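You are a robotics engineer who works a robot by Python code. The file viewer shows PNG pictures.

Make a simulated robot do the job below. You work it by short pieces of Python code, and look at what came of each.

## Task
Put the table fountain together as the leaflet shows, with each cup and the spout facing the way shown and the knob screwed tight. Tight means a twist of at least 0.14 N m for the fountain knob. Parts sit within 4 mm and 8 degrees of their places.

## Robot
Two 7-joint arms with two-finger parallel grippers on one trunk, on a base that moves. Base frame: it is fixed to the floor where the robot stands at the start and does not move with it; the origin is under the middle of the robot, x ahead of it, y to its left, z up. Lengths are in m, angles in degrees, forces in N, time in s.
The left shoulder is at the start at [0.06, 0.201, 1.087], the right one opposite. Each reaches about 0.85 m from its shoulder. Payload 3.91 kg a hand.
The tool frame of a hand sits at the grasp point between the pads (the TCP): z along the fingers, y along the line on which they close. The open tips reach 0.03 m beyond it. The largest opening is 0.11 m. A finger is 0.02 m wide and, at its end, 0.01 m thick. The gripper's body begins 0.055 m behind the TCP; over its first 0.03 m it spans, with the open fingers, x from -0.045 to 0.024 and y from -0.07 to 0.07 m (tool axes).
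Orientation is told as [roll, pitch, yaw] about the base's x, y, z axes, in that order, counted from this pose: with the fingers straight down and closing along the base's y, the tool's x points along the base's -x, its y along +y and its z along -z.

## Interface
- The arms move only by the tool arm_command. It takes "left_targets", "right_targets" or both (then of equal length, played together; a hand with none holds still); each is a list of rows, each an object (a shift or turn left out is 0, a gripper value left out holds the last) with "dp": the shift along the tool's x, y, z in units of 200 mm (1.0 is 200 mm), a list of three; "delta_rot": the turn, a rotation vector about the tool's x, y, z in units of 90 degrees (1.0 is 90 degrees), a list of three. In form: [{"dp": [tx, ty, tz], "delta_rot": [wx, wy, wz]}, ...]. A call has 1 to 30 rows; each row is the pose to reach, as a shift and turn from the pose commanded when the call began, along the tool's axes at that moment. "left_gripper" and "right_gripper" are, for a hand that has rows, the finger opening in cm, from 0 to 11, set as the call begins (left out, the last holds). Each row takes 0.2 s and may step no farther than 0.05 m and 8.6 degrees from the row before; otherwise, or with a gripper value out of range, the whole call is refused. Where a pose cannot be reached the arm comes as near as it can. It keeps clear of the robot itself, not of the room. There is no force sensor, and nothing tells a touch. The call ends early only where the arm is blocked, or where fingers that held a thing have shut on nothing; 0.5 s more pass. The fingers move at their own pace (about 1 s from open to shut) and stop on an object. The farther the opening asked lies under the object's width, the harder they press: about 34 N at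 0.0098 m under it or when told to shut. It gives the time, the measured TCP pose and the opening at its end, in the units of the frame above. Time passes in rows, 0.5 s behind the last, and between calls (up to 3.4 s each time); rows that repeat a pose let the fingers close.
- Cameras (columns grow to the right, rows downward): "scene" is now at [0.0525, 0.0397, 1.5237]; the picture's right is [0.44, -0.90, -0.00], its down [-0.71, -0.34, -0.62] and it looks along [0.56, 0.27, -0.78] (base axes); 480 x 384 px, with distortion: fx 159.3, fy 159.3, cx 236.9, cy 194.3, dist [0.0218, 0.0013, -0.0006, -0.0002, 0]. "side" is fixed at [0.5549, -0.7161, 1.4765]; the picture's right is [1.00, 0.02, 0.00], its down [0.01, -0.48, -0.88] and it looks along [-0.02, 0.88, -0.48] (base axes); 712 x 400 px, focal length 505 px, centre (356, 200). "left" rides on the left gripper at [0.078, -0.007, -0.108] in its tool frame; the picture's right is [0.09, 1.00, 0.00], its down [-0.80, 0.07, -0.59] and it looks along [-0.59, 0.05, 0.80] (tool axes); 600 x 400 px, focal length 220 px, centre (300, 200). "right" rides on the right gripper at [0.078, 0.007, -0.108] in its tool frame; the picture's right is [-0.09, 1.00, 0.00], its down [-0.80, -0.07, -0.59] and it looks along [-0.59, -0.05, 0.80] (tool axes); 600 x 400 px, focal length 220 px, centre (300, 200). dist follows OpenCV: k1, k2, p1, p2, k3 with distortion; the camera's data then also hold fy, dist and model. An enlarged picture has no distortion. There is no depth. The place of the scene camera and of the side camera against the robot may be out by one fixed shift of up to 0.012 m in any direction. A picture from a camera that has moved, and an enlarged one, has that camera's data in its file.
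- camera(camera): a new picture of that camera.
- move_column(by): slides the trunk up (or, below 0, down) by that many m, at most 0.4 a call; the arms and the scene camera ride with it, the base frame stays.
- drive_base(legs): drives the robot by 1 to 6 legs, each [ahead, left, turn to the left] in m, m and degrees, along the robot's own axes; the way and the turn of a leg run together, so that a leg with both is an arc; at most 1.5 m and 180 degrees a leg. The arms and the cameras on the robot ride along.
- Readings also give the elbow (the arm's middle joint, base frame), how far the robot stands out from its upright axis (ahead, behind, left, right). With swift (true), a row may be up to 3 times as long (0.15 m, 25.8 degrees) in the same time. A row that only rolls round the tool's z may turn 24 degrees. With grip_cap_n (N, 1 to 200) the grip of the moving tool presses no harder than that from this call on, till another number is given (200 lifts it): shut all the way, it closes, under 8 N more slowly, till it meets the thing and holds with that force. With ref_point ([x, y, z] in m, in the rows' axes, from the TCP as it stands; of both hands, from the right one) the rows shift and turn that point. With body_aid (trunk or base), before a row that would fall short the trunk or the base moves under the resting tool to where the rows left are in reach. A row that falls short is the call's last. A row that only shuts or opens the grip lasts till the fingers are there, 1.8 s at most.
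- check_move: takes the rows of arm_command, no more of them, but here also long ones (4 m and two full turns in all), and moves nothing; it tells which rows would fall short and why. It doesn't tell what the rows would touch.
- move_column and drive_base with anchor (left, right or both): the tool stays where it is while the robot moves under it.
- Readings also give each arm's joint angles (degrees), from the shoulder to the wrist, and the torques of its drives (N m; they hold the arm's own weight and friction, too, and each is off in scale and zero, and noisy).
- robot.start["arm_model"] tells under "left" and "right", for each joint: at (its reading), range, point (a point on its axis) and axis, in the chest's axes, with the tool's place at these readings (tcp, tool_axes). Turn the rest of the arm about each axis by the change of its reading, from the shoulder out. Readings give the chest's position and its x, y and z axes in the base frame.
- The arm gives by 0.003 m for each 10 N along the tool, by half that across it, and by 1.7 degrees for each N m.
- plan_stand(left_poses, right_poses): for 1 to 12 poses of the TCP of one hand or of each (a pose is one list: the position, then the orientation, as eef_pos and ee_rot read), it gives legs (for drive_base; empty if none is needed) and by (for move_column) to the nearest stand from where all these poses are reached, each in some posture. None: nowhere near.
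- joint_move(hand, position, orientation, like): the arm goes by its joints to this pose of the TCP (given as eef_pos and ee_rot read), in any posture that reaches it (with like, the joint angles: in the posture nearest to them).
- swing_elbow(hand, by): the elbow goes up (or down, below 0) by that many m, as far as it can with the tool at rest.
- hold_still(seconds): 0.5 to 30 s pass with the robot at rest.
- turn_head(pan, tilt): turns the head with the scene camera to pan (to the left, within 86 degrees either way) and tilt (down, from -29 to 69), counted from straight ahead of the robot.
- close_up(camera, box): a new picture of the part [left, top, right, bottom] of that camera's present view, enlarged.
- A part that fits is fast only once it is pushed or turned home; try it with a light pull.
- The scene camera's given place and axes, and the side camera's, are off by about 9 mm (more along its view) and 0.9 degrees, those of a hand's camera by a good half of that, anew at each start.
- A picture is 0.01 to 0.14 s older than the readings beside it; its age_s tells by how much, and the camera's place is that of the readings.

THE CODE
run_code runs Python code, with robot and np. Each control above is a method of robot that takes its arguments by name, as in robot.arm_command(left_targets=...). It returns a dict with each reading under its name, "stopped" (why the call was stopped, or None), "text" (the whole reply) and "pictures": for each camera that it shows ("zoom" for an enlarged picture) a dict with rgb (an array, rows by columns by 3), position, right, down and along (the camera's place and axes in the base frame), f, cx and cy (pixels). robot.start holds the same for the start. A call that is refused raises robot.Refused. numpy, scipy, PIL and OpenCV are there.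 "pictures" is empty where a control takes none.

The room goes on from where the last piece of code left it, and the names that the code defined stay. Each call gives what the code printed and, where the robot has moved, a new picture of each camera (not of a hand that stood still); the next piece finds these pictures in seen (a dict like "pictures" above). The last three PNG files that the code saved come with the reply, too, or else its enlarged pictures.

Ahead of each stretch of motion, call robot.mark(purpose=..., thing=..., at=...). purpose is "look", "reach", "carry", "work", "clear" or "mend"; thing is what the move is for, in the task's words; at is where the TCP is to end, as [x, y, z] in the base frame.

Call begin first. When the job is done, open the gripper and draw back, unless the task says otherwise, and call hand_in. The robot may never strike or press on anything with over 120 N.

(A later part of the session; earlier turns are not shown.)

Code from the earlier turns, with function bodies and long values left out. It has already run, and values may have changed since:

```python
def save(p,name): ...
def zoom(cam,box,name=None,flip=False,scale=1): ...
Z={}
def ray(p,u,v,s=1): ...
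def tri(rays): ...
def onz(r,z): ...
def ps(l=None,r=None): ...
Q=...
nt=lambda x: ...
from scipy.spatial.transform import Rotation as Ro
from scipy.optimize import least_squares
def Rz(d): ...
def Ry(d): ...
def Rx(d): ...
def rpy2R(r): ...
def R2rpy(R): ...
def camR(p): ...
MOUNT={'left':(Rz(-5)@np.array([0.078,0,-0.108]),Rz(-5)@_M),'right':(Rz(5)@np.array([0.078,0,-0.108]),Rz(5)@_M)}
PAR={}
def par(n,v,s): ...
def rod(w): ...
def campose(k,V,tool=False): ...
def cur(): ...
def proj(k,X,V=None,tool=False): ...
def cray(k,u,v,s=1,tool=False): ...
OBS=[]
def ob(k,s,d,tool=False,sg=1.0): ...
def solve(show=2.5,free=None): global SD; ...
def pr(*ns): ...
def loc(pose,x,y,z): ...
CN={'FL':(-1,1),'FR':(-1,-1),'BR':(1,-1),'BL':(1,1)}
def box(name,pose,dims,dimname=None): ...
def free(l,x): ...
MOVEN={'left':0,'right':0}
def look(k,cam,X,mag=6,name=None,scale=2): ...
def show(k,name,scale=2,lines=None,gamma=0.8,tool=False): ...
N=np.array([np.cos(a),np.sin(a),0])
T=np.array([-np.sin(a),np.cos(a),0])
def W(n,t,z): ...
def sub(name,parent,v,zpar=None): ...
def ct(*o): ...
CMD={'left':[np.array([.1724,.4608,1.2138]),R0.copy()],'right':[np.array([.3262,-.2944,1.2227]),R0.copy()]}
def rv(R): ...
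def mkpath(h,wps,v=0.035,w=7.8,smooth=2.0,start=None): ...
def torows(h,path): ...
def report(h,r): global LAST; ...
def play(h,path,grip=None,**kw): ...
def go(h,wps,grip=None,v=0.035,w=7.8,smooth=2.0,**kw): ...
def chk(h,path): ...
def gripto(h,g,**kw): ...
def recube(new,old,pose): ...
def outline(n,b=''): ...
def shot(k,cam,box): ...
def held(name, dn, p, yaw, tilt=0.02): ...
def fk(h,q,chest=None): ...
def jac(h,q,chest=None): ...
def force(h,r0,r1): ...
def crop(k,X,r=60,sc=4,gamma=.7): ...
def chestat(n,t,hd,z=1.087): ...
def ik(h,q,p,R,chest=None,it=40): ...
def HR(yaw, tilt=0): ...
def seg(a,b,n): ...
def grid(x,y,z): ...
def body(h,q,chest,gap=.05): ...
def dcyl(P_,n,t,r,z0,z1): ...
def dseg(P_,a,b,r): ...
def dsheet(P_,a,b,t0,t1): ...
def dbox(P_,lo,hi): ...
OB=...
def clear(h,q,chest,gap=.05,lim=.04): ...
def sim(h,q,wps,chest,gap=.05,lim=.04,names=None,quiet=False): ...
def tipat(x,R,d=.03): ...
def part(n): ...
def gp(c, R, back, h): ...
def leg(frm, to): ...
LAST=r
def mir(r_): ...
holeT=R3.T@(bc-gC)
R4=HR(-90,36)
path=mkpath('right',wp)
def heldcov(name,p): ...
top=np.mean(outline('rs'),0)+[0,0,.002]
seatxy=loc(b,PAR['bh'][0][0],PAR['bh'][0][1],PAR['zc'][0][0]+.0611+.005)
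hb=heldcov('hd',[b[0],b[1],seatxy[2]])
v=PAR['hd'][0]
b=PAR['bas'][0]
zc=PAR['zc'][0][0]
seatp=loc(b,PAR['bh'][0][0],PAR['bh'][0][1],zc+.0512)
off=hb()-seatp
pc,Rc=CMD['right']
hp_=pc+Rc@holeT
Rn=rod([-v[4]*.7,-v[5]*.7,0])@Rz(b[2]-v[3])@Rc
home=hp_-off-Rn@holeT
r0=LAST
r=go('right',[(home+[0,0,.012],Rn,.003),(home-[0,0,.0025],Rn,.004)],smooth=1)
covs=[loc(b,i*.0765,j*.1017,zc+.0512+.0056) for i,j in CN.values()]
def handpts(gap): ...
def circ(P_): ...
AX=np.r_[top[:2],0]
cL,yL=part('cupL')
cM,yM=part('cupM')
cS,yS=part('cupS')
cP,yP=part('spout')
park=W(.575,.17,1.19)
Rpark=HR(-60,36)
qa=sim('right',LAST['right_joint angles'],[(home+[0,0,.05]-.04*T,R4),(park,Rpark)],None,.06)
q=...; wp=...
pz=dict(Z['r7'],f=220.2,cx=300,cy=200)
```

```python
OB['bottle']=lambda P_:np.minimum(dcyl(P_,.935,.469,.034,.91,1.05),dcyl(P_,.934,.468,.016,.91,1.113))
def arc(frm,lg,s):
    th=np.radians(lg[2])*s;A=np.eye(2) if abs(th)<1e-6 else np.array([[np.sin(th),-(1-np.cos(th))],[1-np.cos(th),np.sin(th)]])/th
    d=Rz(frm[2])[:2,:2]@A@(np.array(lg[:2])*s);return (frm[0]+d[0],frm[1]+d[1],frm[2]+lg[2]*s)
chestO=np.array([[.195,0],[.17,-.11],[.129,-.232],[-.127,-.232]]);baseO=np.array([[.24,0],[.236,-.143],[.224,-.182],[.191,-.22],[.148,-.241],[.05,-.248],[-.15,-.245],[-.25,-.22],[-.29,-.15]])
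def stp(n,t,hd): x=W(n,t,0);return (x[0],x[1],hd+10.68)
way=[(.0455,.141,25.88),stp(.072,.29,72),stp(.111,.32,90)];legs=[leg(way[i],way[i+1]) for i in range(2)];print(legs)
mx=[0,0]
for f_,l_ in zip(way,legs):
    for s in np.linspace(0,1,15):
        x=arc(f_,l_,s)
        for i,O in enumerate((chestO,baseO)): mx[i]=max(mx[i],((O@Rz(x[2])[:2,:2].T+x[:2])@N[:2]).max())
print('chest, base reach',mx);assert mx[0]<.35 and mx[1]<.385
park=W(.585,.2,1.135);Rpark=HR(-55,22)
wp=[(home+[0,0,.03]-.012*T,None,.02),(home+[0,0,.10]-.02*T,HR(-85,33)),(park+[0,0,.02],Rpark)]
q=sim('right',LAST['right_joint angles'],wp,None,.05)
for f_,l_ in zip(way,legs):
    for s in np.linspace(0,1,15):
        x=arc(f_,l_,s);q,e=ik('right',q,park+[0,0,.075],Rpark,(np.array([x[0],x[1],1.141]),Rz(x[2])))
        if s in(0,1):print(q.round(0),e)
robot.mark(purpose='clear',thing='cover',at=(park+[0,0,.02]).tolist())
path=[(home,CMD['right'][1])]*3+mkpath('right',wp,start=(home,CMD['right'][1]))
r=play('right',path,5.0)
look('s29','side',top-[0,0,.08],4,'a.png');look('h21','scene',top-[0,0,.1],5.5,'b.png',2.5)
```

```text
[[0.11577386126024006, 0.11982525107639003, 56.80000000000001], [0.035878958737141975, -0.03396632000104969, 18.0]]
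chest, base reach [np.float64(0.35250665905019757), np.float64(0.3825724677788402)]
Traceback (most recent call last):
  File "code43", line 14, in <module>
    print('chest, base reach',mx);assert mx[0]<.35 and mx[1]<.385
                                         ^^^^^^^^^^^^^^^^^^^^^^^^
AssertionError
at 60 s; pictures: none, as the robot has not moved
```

```python
way=[(.0455,.141,25.88),stp(.06,.285,72),stp(.111,.32,90)];legs=[leg(way[i],way[i+1]) for i in range(2)];print(legs)
for f_,l_ in zip(way,legs):
    mx=[0,0]
    for s in np.linspace(0,1,15):
        x=arc(f_,l_,s)
        for i,O in enumerate((chestO,baseO)): mx[i]=max(mx[i],((O@Rz(x[2])[:2,:2].T+x[:2])@N[:2]).max())
    print('chest, base reach',mx)
park=W(.585,.2,1.135);Rpark=HR(-55,22)
wp=[(home+[0,0,.03]-.012*T,None,.02),(home+[0,0,.10]-.02*T,HR(-85,33)),(park+[0,0,.02],Rpark)]
q=sim('right',LAST['right_joint angles'],wp,None,.05)
for f_,l_ in zip(way,legs):
    for s in np.linspace(0,1,15):
        x=arc(f_,l_,s);q,e=ik('right',q,park+[0,0,.075],Rpark,(np.array([x[0],x[1],1.141]),Rz(x[2])))
        if s in(0,1):print(q.round(0),e)
robot.mark(purpose='clear',thing='cover',at=(park+[0,0,.02]).tolist())
path=[(home,CMD['right'][1])]*3+mkpath('right',wp,start=(home,CMD['right'][1]))
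r=play('right',path,5.0)
look('s29','side',top-[0,0,.08],4,'a.png');look('h21','scene',top-[0,0,.1],5.5,'b.png',2.5)
```

```text
[[0.10312403340121476, 0.12467603364876888, 56.80000000000001], [0.042722723173069445, -0.04508206306270896, 18.0]]
chest, base reach [np.float64(0.34380728581774184), np.float64(0.3750605145258414)]
chest, base reach [np.float64(0.343), np.float64(0.359)]
0 [-7 30 -1 98 22 43 95]  elb [ 0.36 -0.08  1.37] {'hand/basin': 0.015}
1 [-12  25  -3  90  15  58 101]  elb [ 0.34 -0.09  1.38] {}
2 [-17  35   1  64   3  87  88]  elb [ 0.37 -0.04  1.36] {}
[-17.  35.   0.  65.   3.  87.  88.] 2.243321395639931e-06
[ 29. -12. -53.  89.   3.  94.  43.] 1.0412694382959978e-06
[ 29. -12. -53.  89.   3.  94.  43.] 1.0412694382959978e-06
[ 33. -23. -80.  86.  -3.  98.  29.] 2.2542130828946516e-06
right t 63.2 stop None pos [0.5368, 0.3049, 1.1551] err mm [-1.  -0.   0.1] rot err [-0.06  0.2  -0.  ] gap 0.0498
   q [-17.1, 35.2, -0.1, 64.6, 2.9, 87.0, 88.1] tq [-3.88, -19.39, 2.23, -5.19, 0.4, 0.07, 0.0] elbow nt [ 0.374 -0.041  1.365] chest z 1.0859
at 63 s; pictures: scene, right, side, a.png, b.png
```

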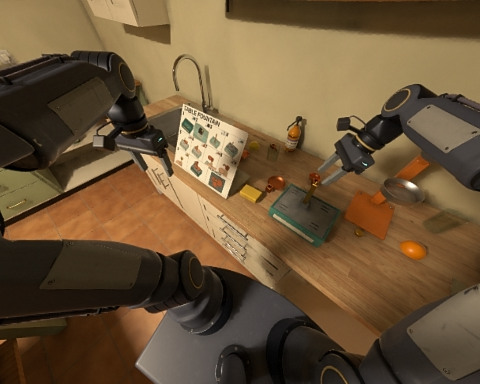

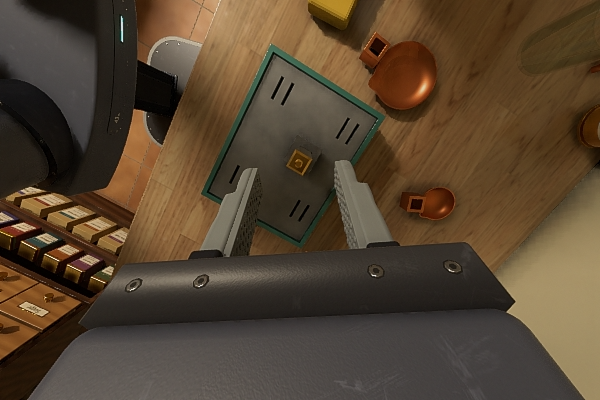

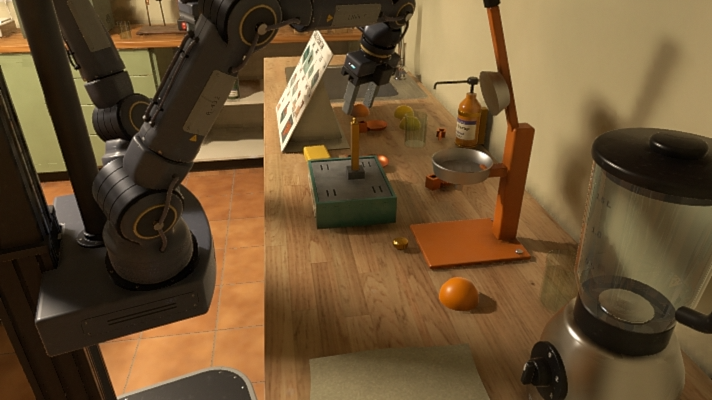

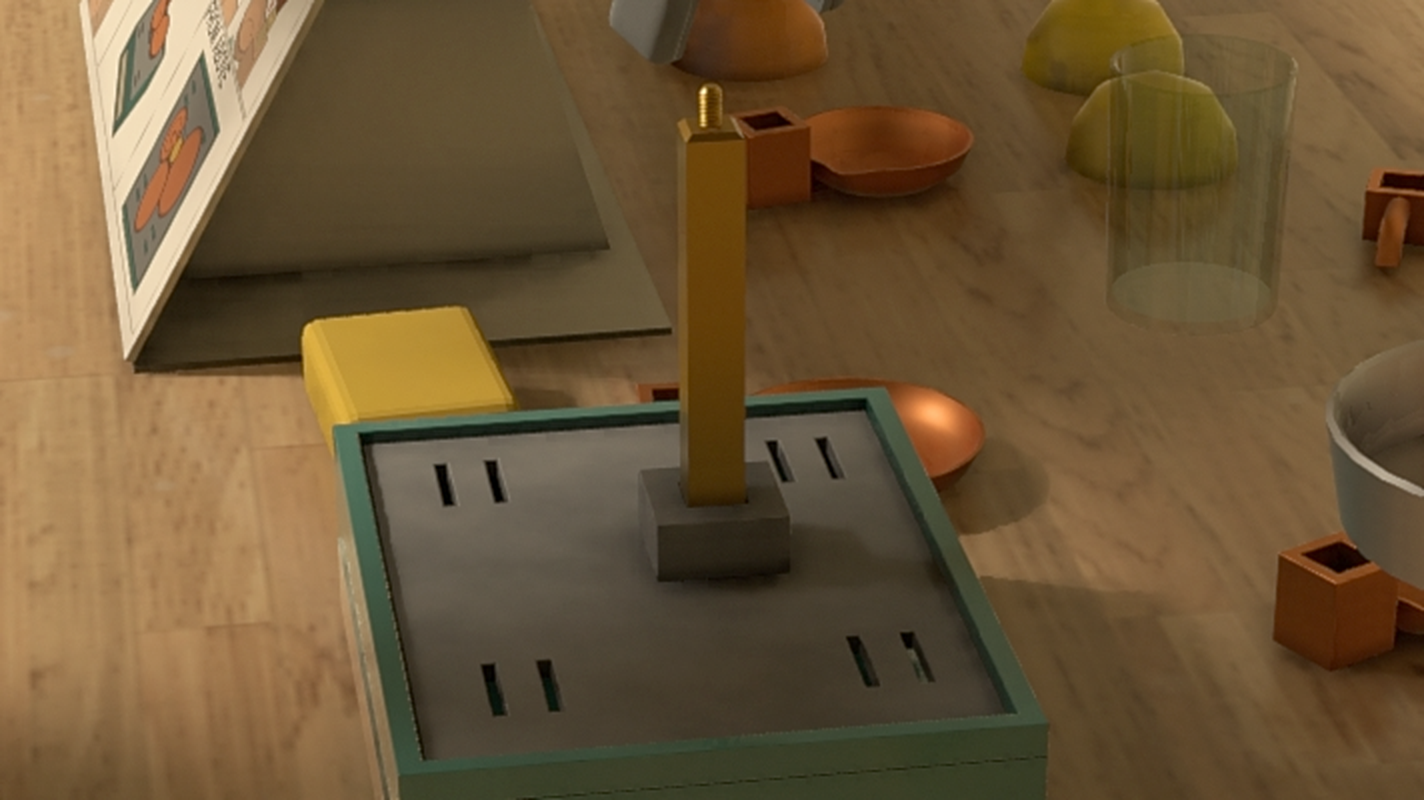

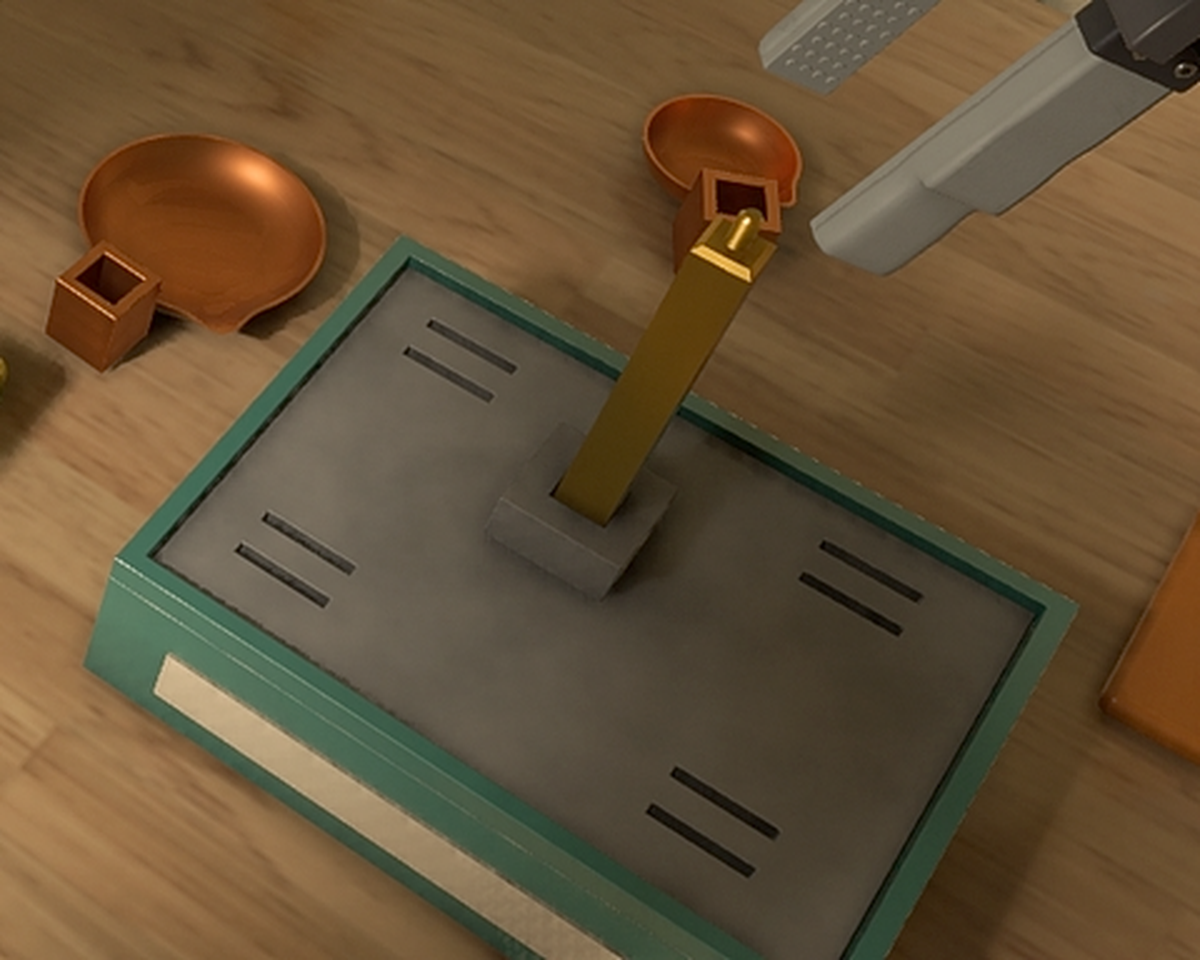

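```python
shot('r19','right',[330,20,480,120]);show('r19','a.png',2,[outline('cupL')])
q=np.array(LAST['right_joint angles'])
for f_,l_ in zip(way,legs):
    for s in np.linspace(0,1,15):
        x=arc(f_,l_,s);q,e=ik('right',q,*CMD['right'],(np.array([x[0],x[1],1.141]),Rz(x[2])))
    print(q.round(0),e)
robot.mark(purpose='reach',thing='large cup',at=gp(cL,HR(yL,30),.008,.0125).tolist())
r=robot.move_column(by=.055,anchor='right');report('right',r)
r=robot.drive_base(legs=legs,anchor='right');report('right',r);print(r['text']);STAND=2;MOVEN['left']+=1;MOVEN['right']+=1
print(nt(np.array(r['chest position'])))
```

```text
[ 37.  -6. -53.  96.   9.  85.  34.] 6.787029635638863e-07
[ 70.  13. -79.  93.  28.  97.  -8.] 1.0344300172704828e-06
right t 64.7 stop None pos [0.5381, 0.3054, 1.1542] err mm [ 0.3  0.5 -0.8] rot err [ 0.07  0.07 -0.08] gap 0.0498
   q [-15.5, 36.8, -1.0, 72.1, 3.3, 78.1, 85.3] tq [-4.06, -20.73, 2.32, -4.97, 0.45, 0.09, 0.05] elbow nt [ 0.378 -0.036  1.414] chest z 1.1411
right t 70.6 stop stopped in leg 1: the robot was blocked (the scanner: something stands in the base's way); the commanded pose is now the measured one pos [0.5359, 0.3081, 1.1556] err mm [-1.9  3.2  0.6] rot err [-0.27  0.26  0.37] gap 0.0498
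   q [0.9, 12.4, -11.0, 94.5, 4.3, 74.4, 76.6] tq [-2.05, -13.23, 2.02, -4.51, 0.4, 0.08, 0.01] elbow nt [ 0.371 -0.002  1.449] chest z 1.1416
clock: 70.6
left_eef_pos: [-0.0478, 0.6667, 1.2549]
left_ee_rot: [0.2, 0.1, 56.1]
left_finger_gap: 0.0751
left_joint angles: [36.4, -15.4, 11.6, 97.5, -15.1, 88.9, -15.1]
left_joint torques: [-1.04, -5.28, 2.33, -6.53, 0.02, 0.08, 0.07]
left_elbow: [-0.1481, 0.3682, 1.4638]
right_eef_pos: [0.5359, 0.3081, 1.1556]
right_ee_rot: [-0.4, 22.0, -44.1]
right_finger_gap: 0.0498
right_joint angles: [0.9, 12.4, -11.0, 94.5, 4.3, 74.4, 76.6]
right_joint torques: [-2.05, -13.23, 2.02, -4.51, 0.4, 0.08, 0.01]
right_elbow: [0.3646, 0.0668, 1.4487]
trunk travel left (down, up): [-0.586, 0.004]
robot x, y, heading: [0.0494, 0.1951, 45.3]
stands out: [0.481, 0.287, 0.459, 0.4]
chest position: [0.0494, 0.1955, 1.1416]
chest axes: [[0.7029, 0.7113, -0.001], [-0.7113, 0.7029, 0.0], [0.0007, 0.0007, 1.0]]
head pan, tilt: [25.8, 51.6]
stopped in leg 1: the robot was blocked (the scanner: something stands in the base's way); the commanded pose is now the measured one
[0.0848 0.183  1.1416]
at 71 s; pictures: scene, left, side, a.png
```

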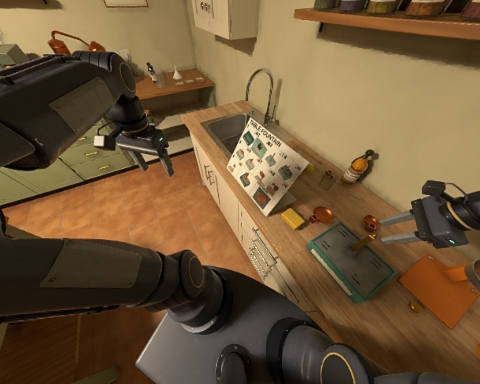

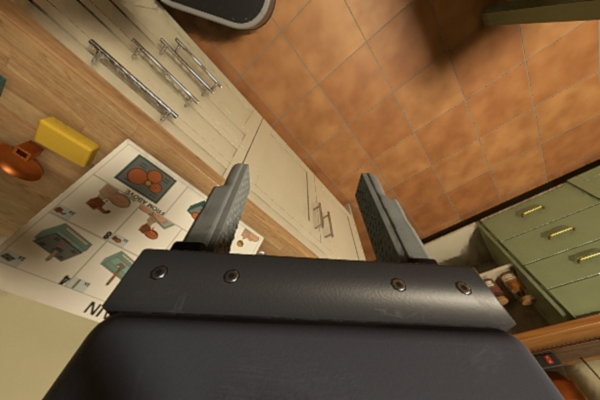

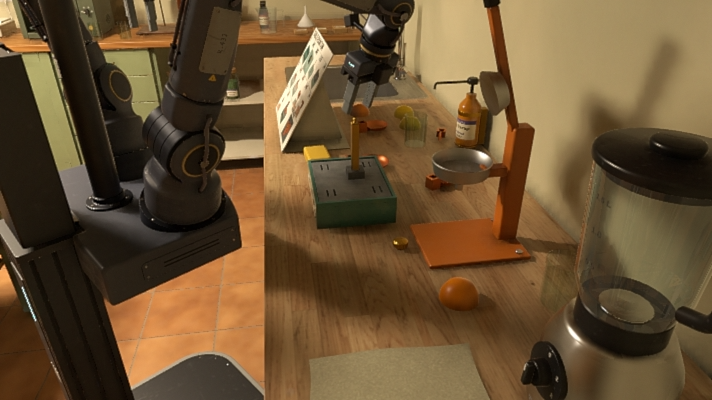

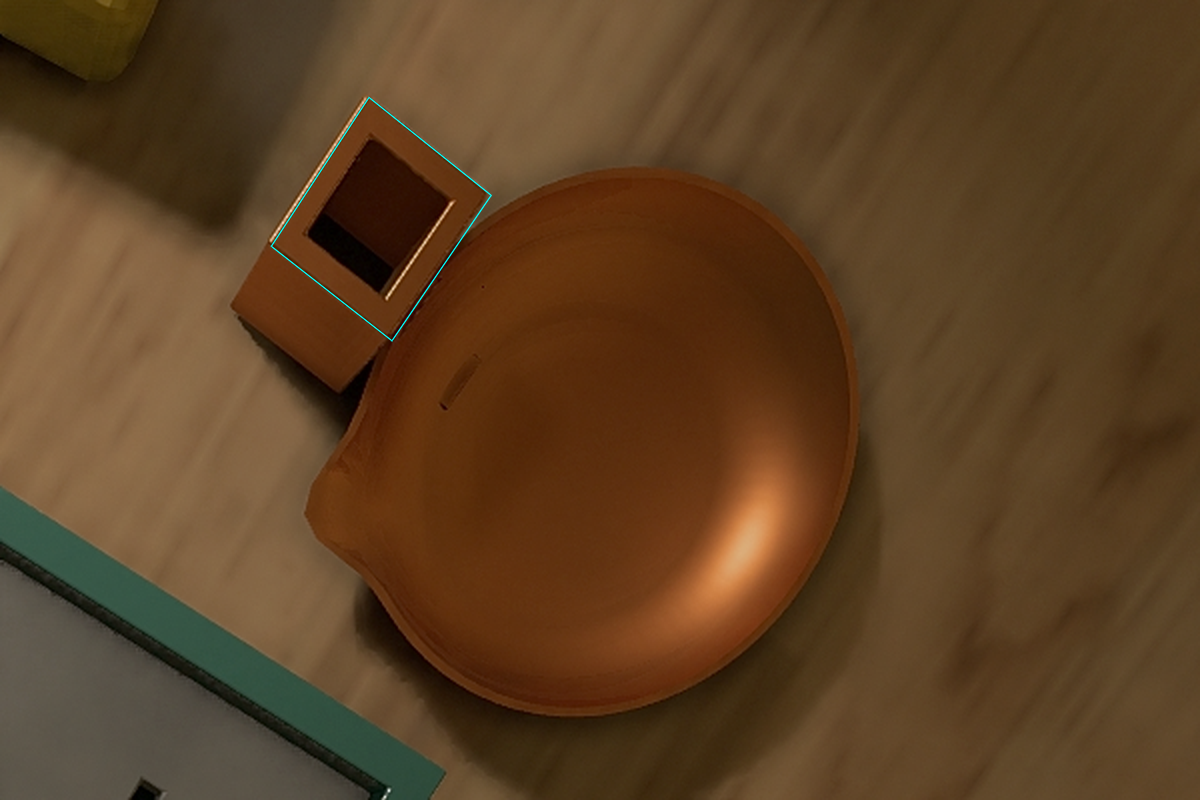

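```python
way=[(.0494,.1953,45.33),stp(.045,.275,72),stp(.103,.32,90)];legs=[leg(way[i],way[i+1]) for i in range(2)];print(legs)
q=np.array(LAST['right_joint angles'])
for f_,l_ in zip(way,legs):
    ex=[]
    for s in np.linspace(0,1,9):
        x=arc(f_,l_,s);ex.append([((O@Rz(x[2])[:2,:2].T+x[:2])@N[:2]).max() for O in(chestO,baseO)])
        q,e=ik('right',q,*CMD['right'],(np.array([x[0],x[1],1.141]),Rz(x[2])))
    print(np.array(ex).T,q.round(0));assert np.array(ex)[1:,1].max()<.3735
r=robot.drive_base(legs=legs,anchor='right');report('right',r);MOVEN['left']+=1;MOVEN['right']+=1
print(nt(np.array(r['chest position'])),r['robot x, y, heading'],r['stands out'])
```

```text
[[0.05114454562811992, 0.08852188703114845, 37.35000000000001], [0.05373989828937307, -0.05045359911719717, 18.0]]
[[0.3228 0.33   0.3346 0.3364 0.3356 0.332  0.3258 0.3169 0.3055]
 [0.3725 0.3718 0.3708 0.3684 0.363  0.3547 0.3436 0.3326 0.3199]] [ 37.  -3. -53.  93.  11.  86.  34.]
[[0.3055 0.3113 0.3165 0.3211 0.3251 0.3285 0.3313 0.3334 0.335 ]
 [0.3199 0.3251 0.3297 0.3336 0.337  0.3397 0.3417 0.3463 0.351 ]] [ 72.  14. -76.  92.  28.  97.  -7.]
right t 73.1 stop stopped in leg 1: the robot was blocked (the scanner: something stands in the base's way); the commanded pose is now the measured one pos [0.5357, 0.308, 1.1557] err mm [-2.1  3.1  0.7] rot err [-0.27  0.26  0.57] gap 0.0498
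   q [2.3, 10.8, -12.1, 95.4, 4.3, 74.6, 75.3] tq [-2.1, -12.93, 1.87, -4.67, 0.4, 0.11, 0.02] elbow nt [0.367 0.003 1.45 ] chest z 1.1411
[0.083  0.188  1.1411] [0.0466, 0.1975, 47.2] [0.47, 0.287, 0.459, 0.416]
at 73 s; pictures: scene, left, side
```

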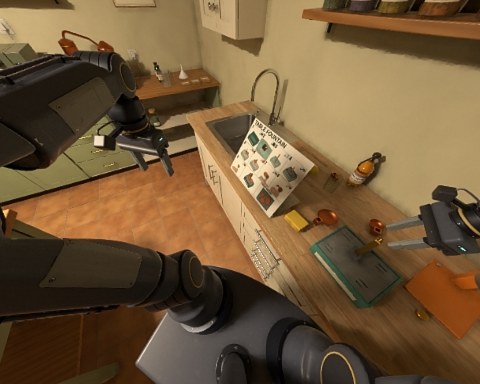

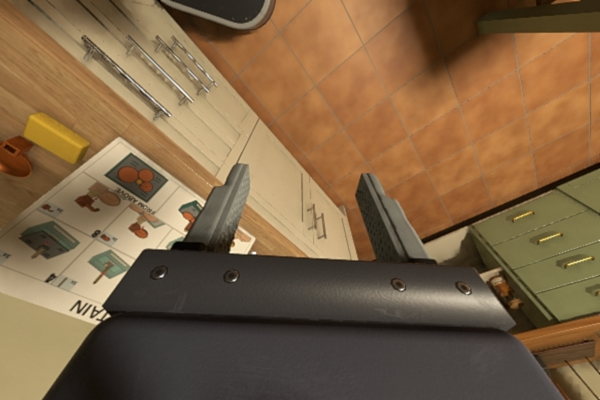

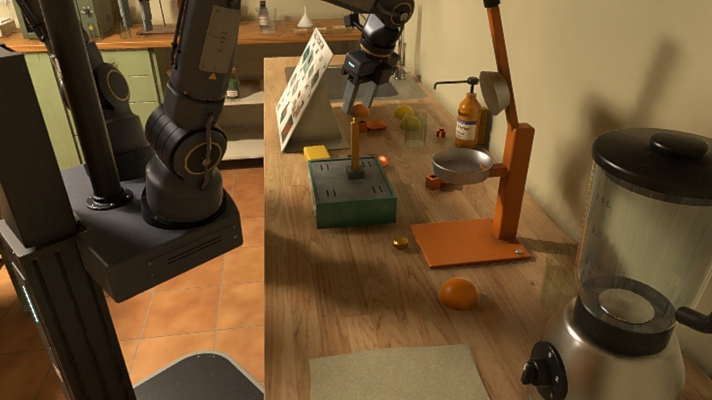

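```python
way=[(.0467,.199,47.2),stp(.04,.225,38),stp(.03,.31,86),stp(.098,.325,90)];legs=[leg(way[i],way[i+1]) for i in range(3)];print(legs)
q=np.array(LAST['right_joint angles']);boxO=np.array([[.24,-.248]])
for f_,l_ in zip(way,legs):
    ex=[]
    for s in np.linspace(0,1,9):
        x=arc(f_,l_,s);ex.append([((O@Rz(x[2])[:2,:2].T+x[:2])@N[:2]).max() for O in(chestO,baseO,boxO)])
        q,e=ik('right',q,*CMD['right'],(np.array([x[0],x[1],1.141]),Rz(x[2])))
    print(np.array(ex).T,q.round(0),e)
r=robot.drive_base(legs=legs,anchor='right');report('right',r);MOVEN['left']+=1;MOVEN['right']+=1
print(nt(np.array(r['chest position'])),r['robot x, y, heading'],r['stands out'])
```

```text
[[-0.010973069594218522, 0.05622126251068288, 1.4799999999999969], [0.07245617418221076, 0.05018943974344809, 48.00000000000001], [0.0173675549393696, -0.06744878033458182, 4.0]]
[[0.3245 0.3196 0.3146 0.3096 0.3046 0.2996 0.2946 0.2896 0.2845]
 [0.3711 0.3658 0.3606 0.3553 0.35   0.3447 0.3393 0.3339 0.3286]
 [0.4232 0.4181 0.413  0.4078 0.4027 0.3975 0.3923 0.3871 0.3818]] [ 10.  13. -16.  88.   6.  79.  66.] 0.00011615146226378462
[[0.2845 0.2967 0.3049 0.3092 0.3094 0.3056 0.2978 0.286  0.2704]
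 [0.3286 0.3329 0.3356 0.3339 0.328  0.3211 0.3117 0.2982 0.2809]
 [0.3818 0.3876 0.3886 0.3846 0.3757 0.362  0.3437 0.321  0.2941]] [ 72.  17. -64.  81.  31.  99.   5.] 2.1058568740201264e-06
[[0.2704 0.278  0.2855 0.293  0.3005 0.3079 0.3153 0.3227 0.33  ]
 [0.2809 0.2891 0.2974 0.3056 0.3137 0.3218 0.3299 0.338  0.346 ]
 [0.2941 0.3007 0.3073 0.3139 0.3204 0.3268 0.3333 0.3396 0.346 ]] [ 79.  12. -68.  90.  27.  97.  -5.] 2.0054029470510055e-06
right t 83.6 stop None pos [0.5379, 0.3053, 1.156] err mm [0.1 0.4 1. ] rot err [0.01 0.27 0.7 ] gap 0.0498
   q [79.5, 11.1, -65.5, 90.4, 25.3, 96.2, -4.4] tq [1.62, -14.39, -2.72, -4.4, 0.08, 0.4, -0.01] elbow nt [0.475 0.394 1.43 ] chest z 1.1405
[0.1006 0.326  1.1405] [0.0383, 0.3382, 100.3] [0.318, 0.287, 0.458, 0.59]
at 84 s; pictures: scene, left, side
```

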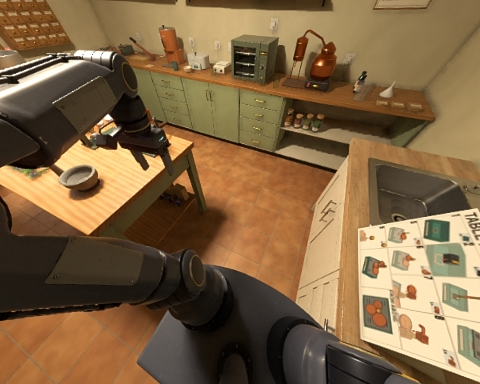

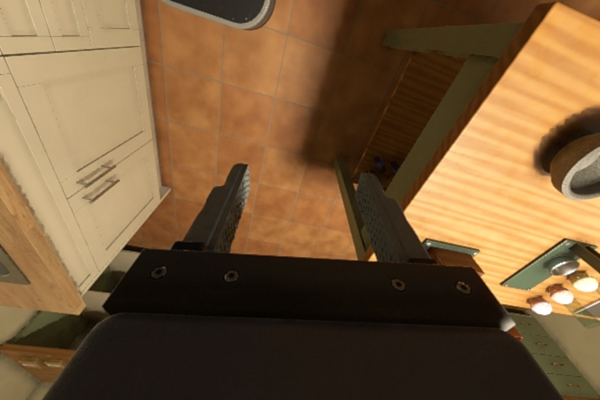

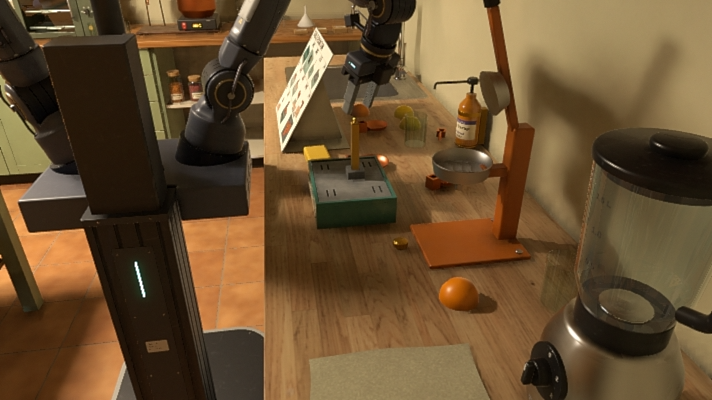

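```python
robot.mark(purpose='look',thing='cups',at=list(LAST['right_eef_pos']))
r=robot.turn_head(pan=-86,tilt=48);LAST=r
def camtool(h):
    p=robot.camera(camera=h)['pictures'][h];R=camR(p)@MOUNT[h][1].T;return p['position']-R@MOUNT[h][0],R
def meas(h):
    p1,R1_=camtool(h);p2,R2_=np.array(LAST[h+'_eef_pos']),rpy2R(LAST[h+'_ee_rot'])
    return (p1+p2)/2,Ro.from_matrix([R1_,R2_]).mean().as_matrix()
print(camtool('right')[0],LAST['right_eef_pos'])
CMD['right']=list(meas('right'));CMD['left']=list(meas('left'))
HIST=[]
def sync(h='right'):
    HIST.append([*[x.copy() for x in CMD[h]],*meas(h)]);c=CMD[h][0].copy()
    def f(x):
        Rw=rod(x[3:]);return np.concatenate([np.r_[(Rw@(a-c)+c+x[:3]-p)/.0007,Ro.from_matrix(Rw@A@R.T).as_rotvec()/.0025] for a,A,p,R in HIST])
    x=least_squares(f,np.zeros(6)).x;Rw=rod(x[3:])
    for e in HIST+[CMD[h]]: e[0]=Rw@(e[0]-c)+c+x[:3];e[1]=Rw@e[1]
    print('   sync',(x[:3]*1e3).round(1),np.degrees(x[3:]).round(2))
sync()
def rimfit(name,obs):
    po=PAR[name][0];rs=[cray(*o) for o in obs]
    def f(x):
        c=loc(po,x[0],0,x[2]);return [np.linalg.norm(onz(r_,x[2])-c)-x[1] for r_ in rs]
    s=least_squares(f,[.05,.04,.93]);print(name,'centre',s.x[0],'r',s.x[1],'h',s.x[2]-zc,np.abs(s.fun).max())
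rimfit('cupL',[('r19',u,v,2) for u,v in[(640,166),(800,235),(859,400),(800,585),(570,717),(440,675),(520,200)]]+[('r8',u,v,2) for u,v in[(820,148),(1082,355),(620,225),(1000,505)]]+[('h18',u,v,2.5) for u,v in[(160,23),(306,120),(58,100),(270,185)]])
rimfit('cupS',[('r10',u,v,2) for u,v in[(665,148),(997,420),(900,590),(442,330),(880,225)]]+[('h21',u,v,2.5) for u,v in[(710,95),(642,137),(803,160)]]+[('h7',u,v,2.5) for u,v in[(658,39),(586,85)]])
rimfit('cupM',[('s29',u,v,2) for u,v in[(890,106),(974,138),(900,170)]]+[('h3',u,v,2.5) for u,v in[(180,372),(247,405),(86,432)]])
ob('r19',2,{'cupL_FL':(365,96),'cupL_BL':(489,194),'cupL_BR':(390,340),'cupL_FR':(268,244),'cupL_bFR':(230,307),'cupL_bBR':(341,393),'bas_BL':(447,772)})
OBS[:]=[o for o in OBS if not(o[0]=='h11' and o[3]=='cupL_FR')]
solve();pr('cupL','cupL_d')
```

```text
[0.5372 0.3059 1.1544] [0.538, 0.3055, 1.1558]
   sync [0. 0. 0.] [0. 0. 0.]
cupL centre 0.05627880680104673 r 0.04387597478764793 h 0.015013705938408561 0.0012305498858283664
cupS centre 0.040183298202494486 r 0.028217556768885675 h 0.015530200220948975 0.0005271524681670879
cupM centre 0.048983070943758165 r 0.03598043743163233 h 0.015278385325793953 0.0009556258566587317
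rms 0.490306584793226
cupL [0.5083 0.487  6.72  ] +- [0.0004 0.0004 0.3264]
cupL_d [0.0258 0.0257 0.0289] +- [0.0002 0.0002 0.0003]
at 86 s; pictures: scene, side
```

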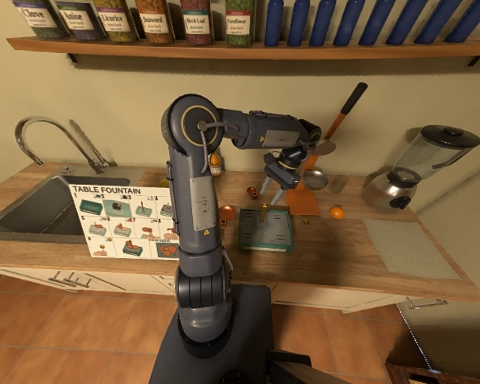

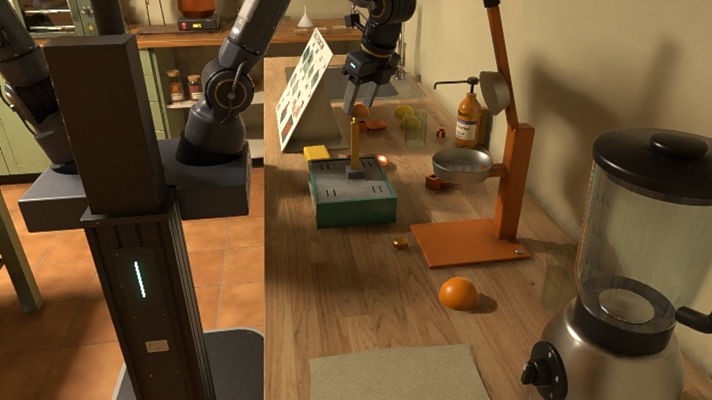

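```python
OB['shelf']=lambda P_:dbox(P_,[.76,-1,1.47],[1,2,1.7])
OB['riser']=lambda P_:dcyl(P_,.5743,.2155,.012,.91,1.107)
zc=PAR['zc'][0][0]
def part(n): return np.r_[PAR[n][0][:2],PAR['zc'][0][0]],PAR[n][0][2]-10.68
cL,yL=part('cupL');RL=HR(yL,33);gL=gp(cL,RL,.005,.014)
wp=[(gL+[0,0,.19]-.03*T,RL),(gL+[0,0,.1],RL),(gL+[0,0,.035],RL,.025)]
path=mkpath('right',wp);chk('right',path);sim('right',LAST['right_joint angles'],wp+[(gL,RL)],None,.044)
robot.mark(purpose='reach',thing='large cup',at=gL.tolist())
r=play('right',path,4.4);sync()
look('r20','right',cL+[0,0,.02],2.5);show('r20','a.png',2,[outline('cupL'),outline('bas')])
```

```text
14 every row is in reach
0 [ 51   5 -48  93   3  97  -7]  elb [0.44 0.4  1.45] {'hand/riser': 0.013}
1 [ 53  15 -46 100  11  83  -9]  elb [0.48 0.44 1.42] {}
2 [ 57  25 -44 102  17  74 -14]  elb [0.52 0.46 1.39] {'hand/basin': 0.035}
3 [ 59  30 -42 102  21  70 -16]  elb [0.54 0.47 1.36] {'hand/basin': 0.013}
right t 89.6 stop None pos [0.5191, 0.4897, 0.9854] err mm [-0.4  1.4  0.2] rot err [ 0.1  -0.09  0.13] gap 0.0438
   q [57.6, 24.6, -43.2, 101.9, 17.1, 73.8, -13.6] tq [-0.48, -18.02, -1.67, -2.55, -0.11, 0.45, 0.03] elbow nt [0.519 0.46  1.391] chest z 1.1415
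   sync [-0.4  0.5  0.3] [ 0.07 -0.03  0.05]
at 90 s; pictures: scene, right, side, a.png
```

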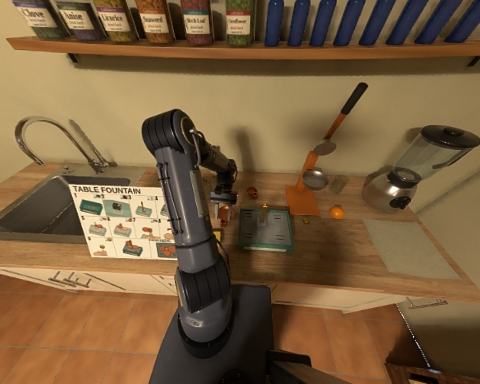

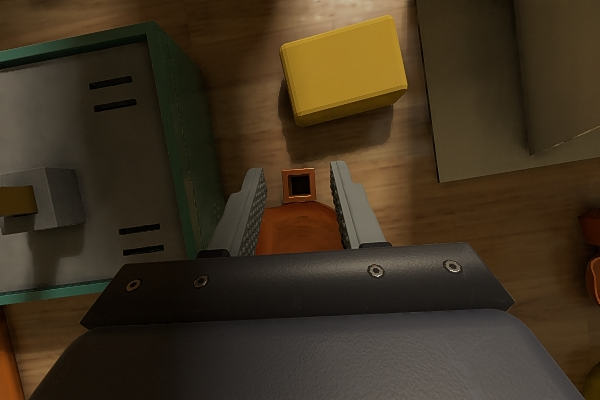

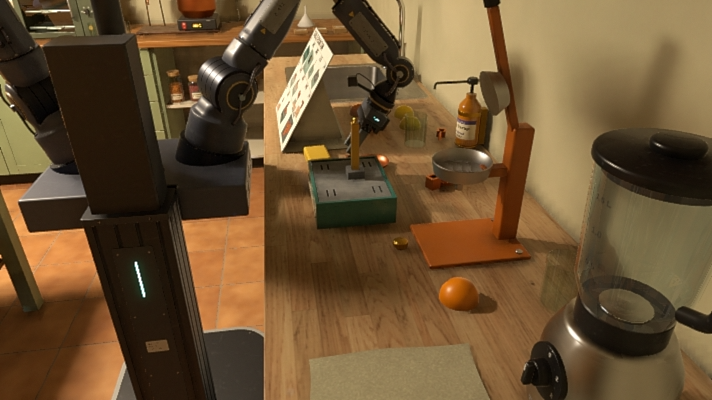

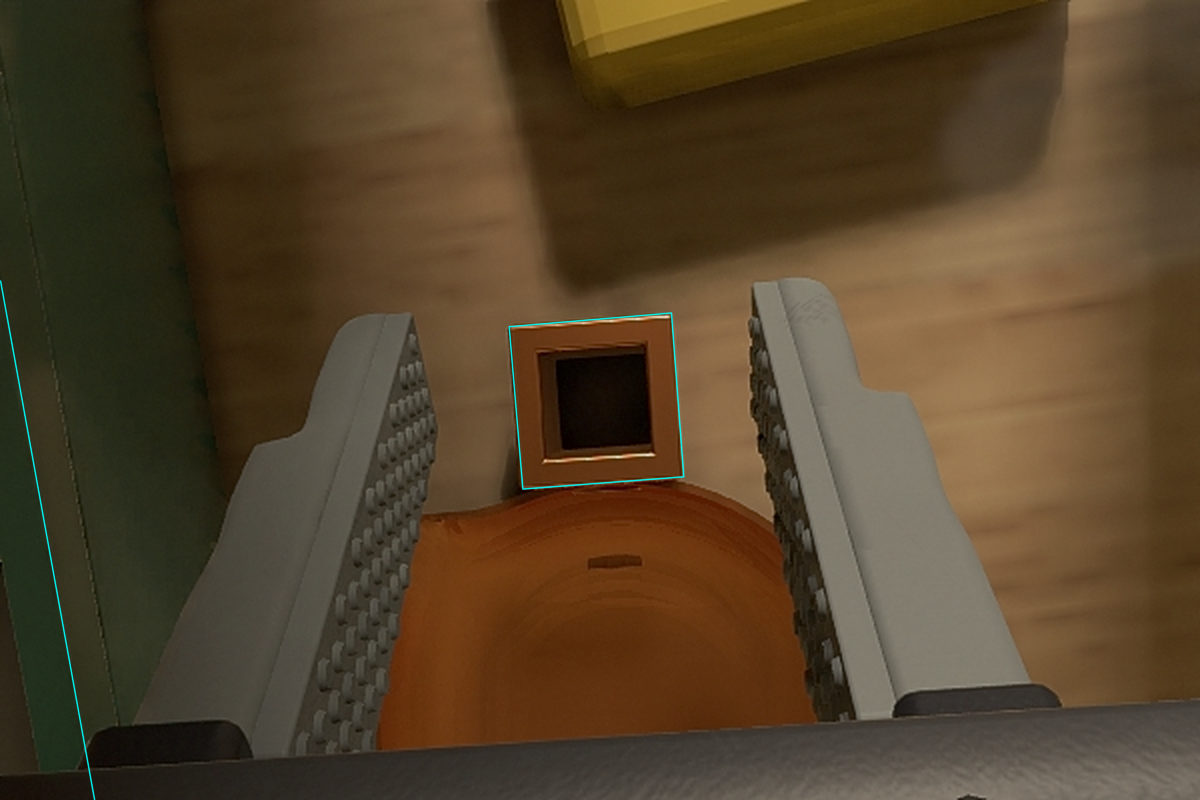

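```python
r=go('right',[(gL,RL)],v=.014,smooth=1.5);sync()
r=gripto('right',0)
assert .023<r['right_finger_gap']<.028
pc,Rc=CMD['right'];holeT=Rc.T@(cL-pc);holeT[1]=0
top=np.mean(outline('rs'),0)+[0,0,.002]
R5=HR(-90+.1,33);hov=top+[0,0,.004]-R5@holeT
wp=[(pc+[0,0,.04],RL,.018),(pc+[0,0,.15],HR(yL-12,33)),(hov+[0,0,.035]+.06*T,HR(-65,33)),(hov+[0,0,.03],R5,.03),(hov,R5,.011)]
path=mkpath('right',wp);chk('right',path);sim('right',LAST['right_joint angles'],wp+[(hov-[0,0,.114],R5)],None,.026)
robot.mark(purpose='carry',thing='large cup',at=(hov-[0,0,.114]).tolist())
r=play('right',path);r0=r;sync()
look('r21','right',top,5,'a.png')
look('s30','side',top-[0,0,.02],6,'b.png')
look('h22','scene',top-[0,0,.04],6,'c.png',2.5)
```

```text
right t 91.2 stop None pos [0.5203, 0.4889, 0.9504] err mm [0.8 0.6 0.2] rot err [ 0.1  -0.09  0.13] gap 0.0438
   q [60.2, 29.9, -41.2, 101.8, 20.4, 69.7, -16.0] tq [-0.12, -19.11, -1.71, -1.99, -0.1, 0.44, 0.0] elbow nt [0.536 0.467 1.368] chest z 1.1415
   sync [0.2 0.4 0.2] [ 0.05 -0.05  0.02]
right t 92.4 stop None pos [0.5196, 0.4888, 0.9505] err mm [-0.1  0.   0.1] rot err [-0.04 -0.05  0.06] gap 0.0255
   q [60.0, 29.9, -41.2, 101.7, 20.4, 69.9, -15.8] tq [-0.26, -19.68, -1.91, -2.38, -0.17, 0.54, 0.02] elbow nt [0.538 0.472 1.369] chest z 1.1415
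20 every row is in reach
0 [ 57  24 -43 102  17  75 -13]  elb [0.52 0.46 1.39] {'hand/basin': 0.025}
1 [ 52   9 -48  98  13  90   2]  elb [0.45 0.41 1.44] {}
2 [ 71   3 -66  95  26 102  14]  elb [0.43 0.39 1.45] {}
3 [ 88  15 -72  93  43 108  15]  elb [0.5  0.38 1.42] {'hand/riser': 0.032}
4 [ 89  19 -70  97  45 105  12]  elb [0.51 0.38 1.41] {'hand/riser': 0.002}
5 [ 95  33 -62 104  55  94   1]  elb [0.57 0.37 1.35] {'hand/riser': 0.001, 'wrist/riser': 0.021, 'cam/riser': 0.04, 'hand/basin': 0.024}
right t 96.7 stop None pos [0.5254, 0.3082, 1.1398] err mm [-0.9  1.7  0.6] rot err [-0.1  -0.02 -0.28] gap 0.0255
   q [90.2, 17.9, -69.0, 96.5, 44.1, 104.3, 12.3] tq [1.42, -17.09, -3.46, -3.52, 0.08, 0.51, 0.07] elbow nt [0.51  0.383 1.406] chest z 1.1412
   sync [-0.3  0.4  0.1] [-0.04  0.   -0.07]
at 97 s; pictures: scene, right, side, a.png, b.png, c.png
```

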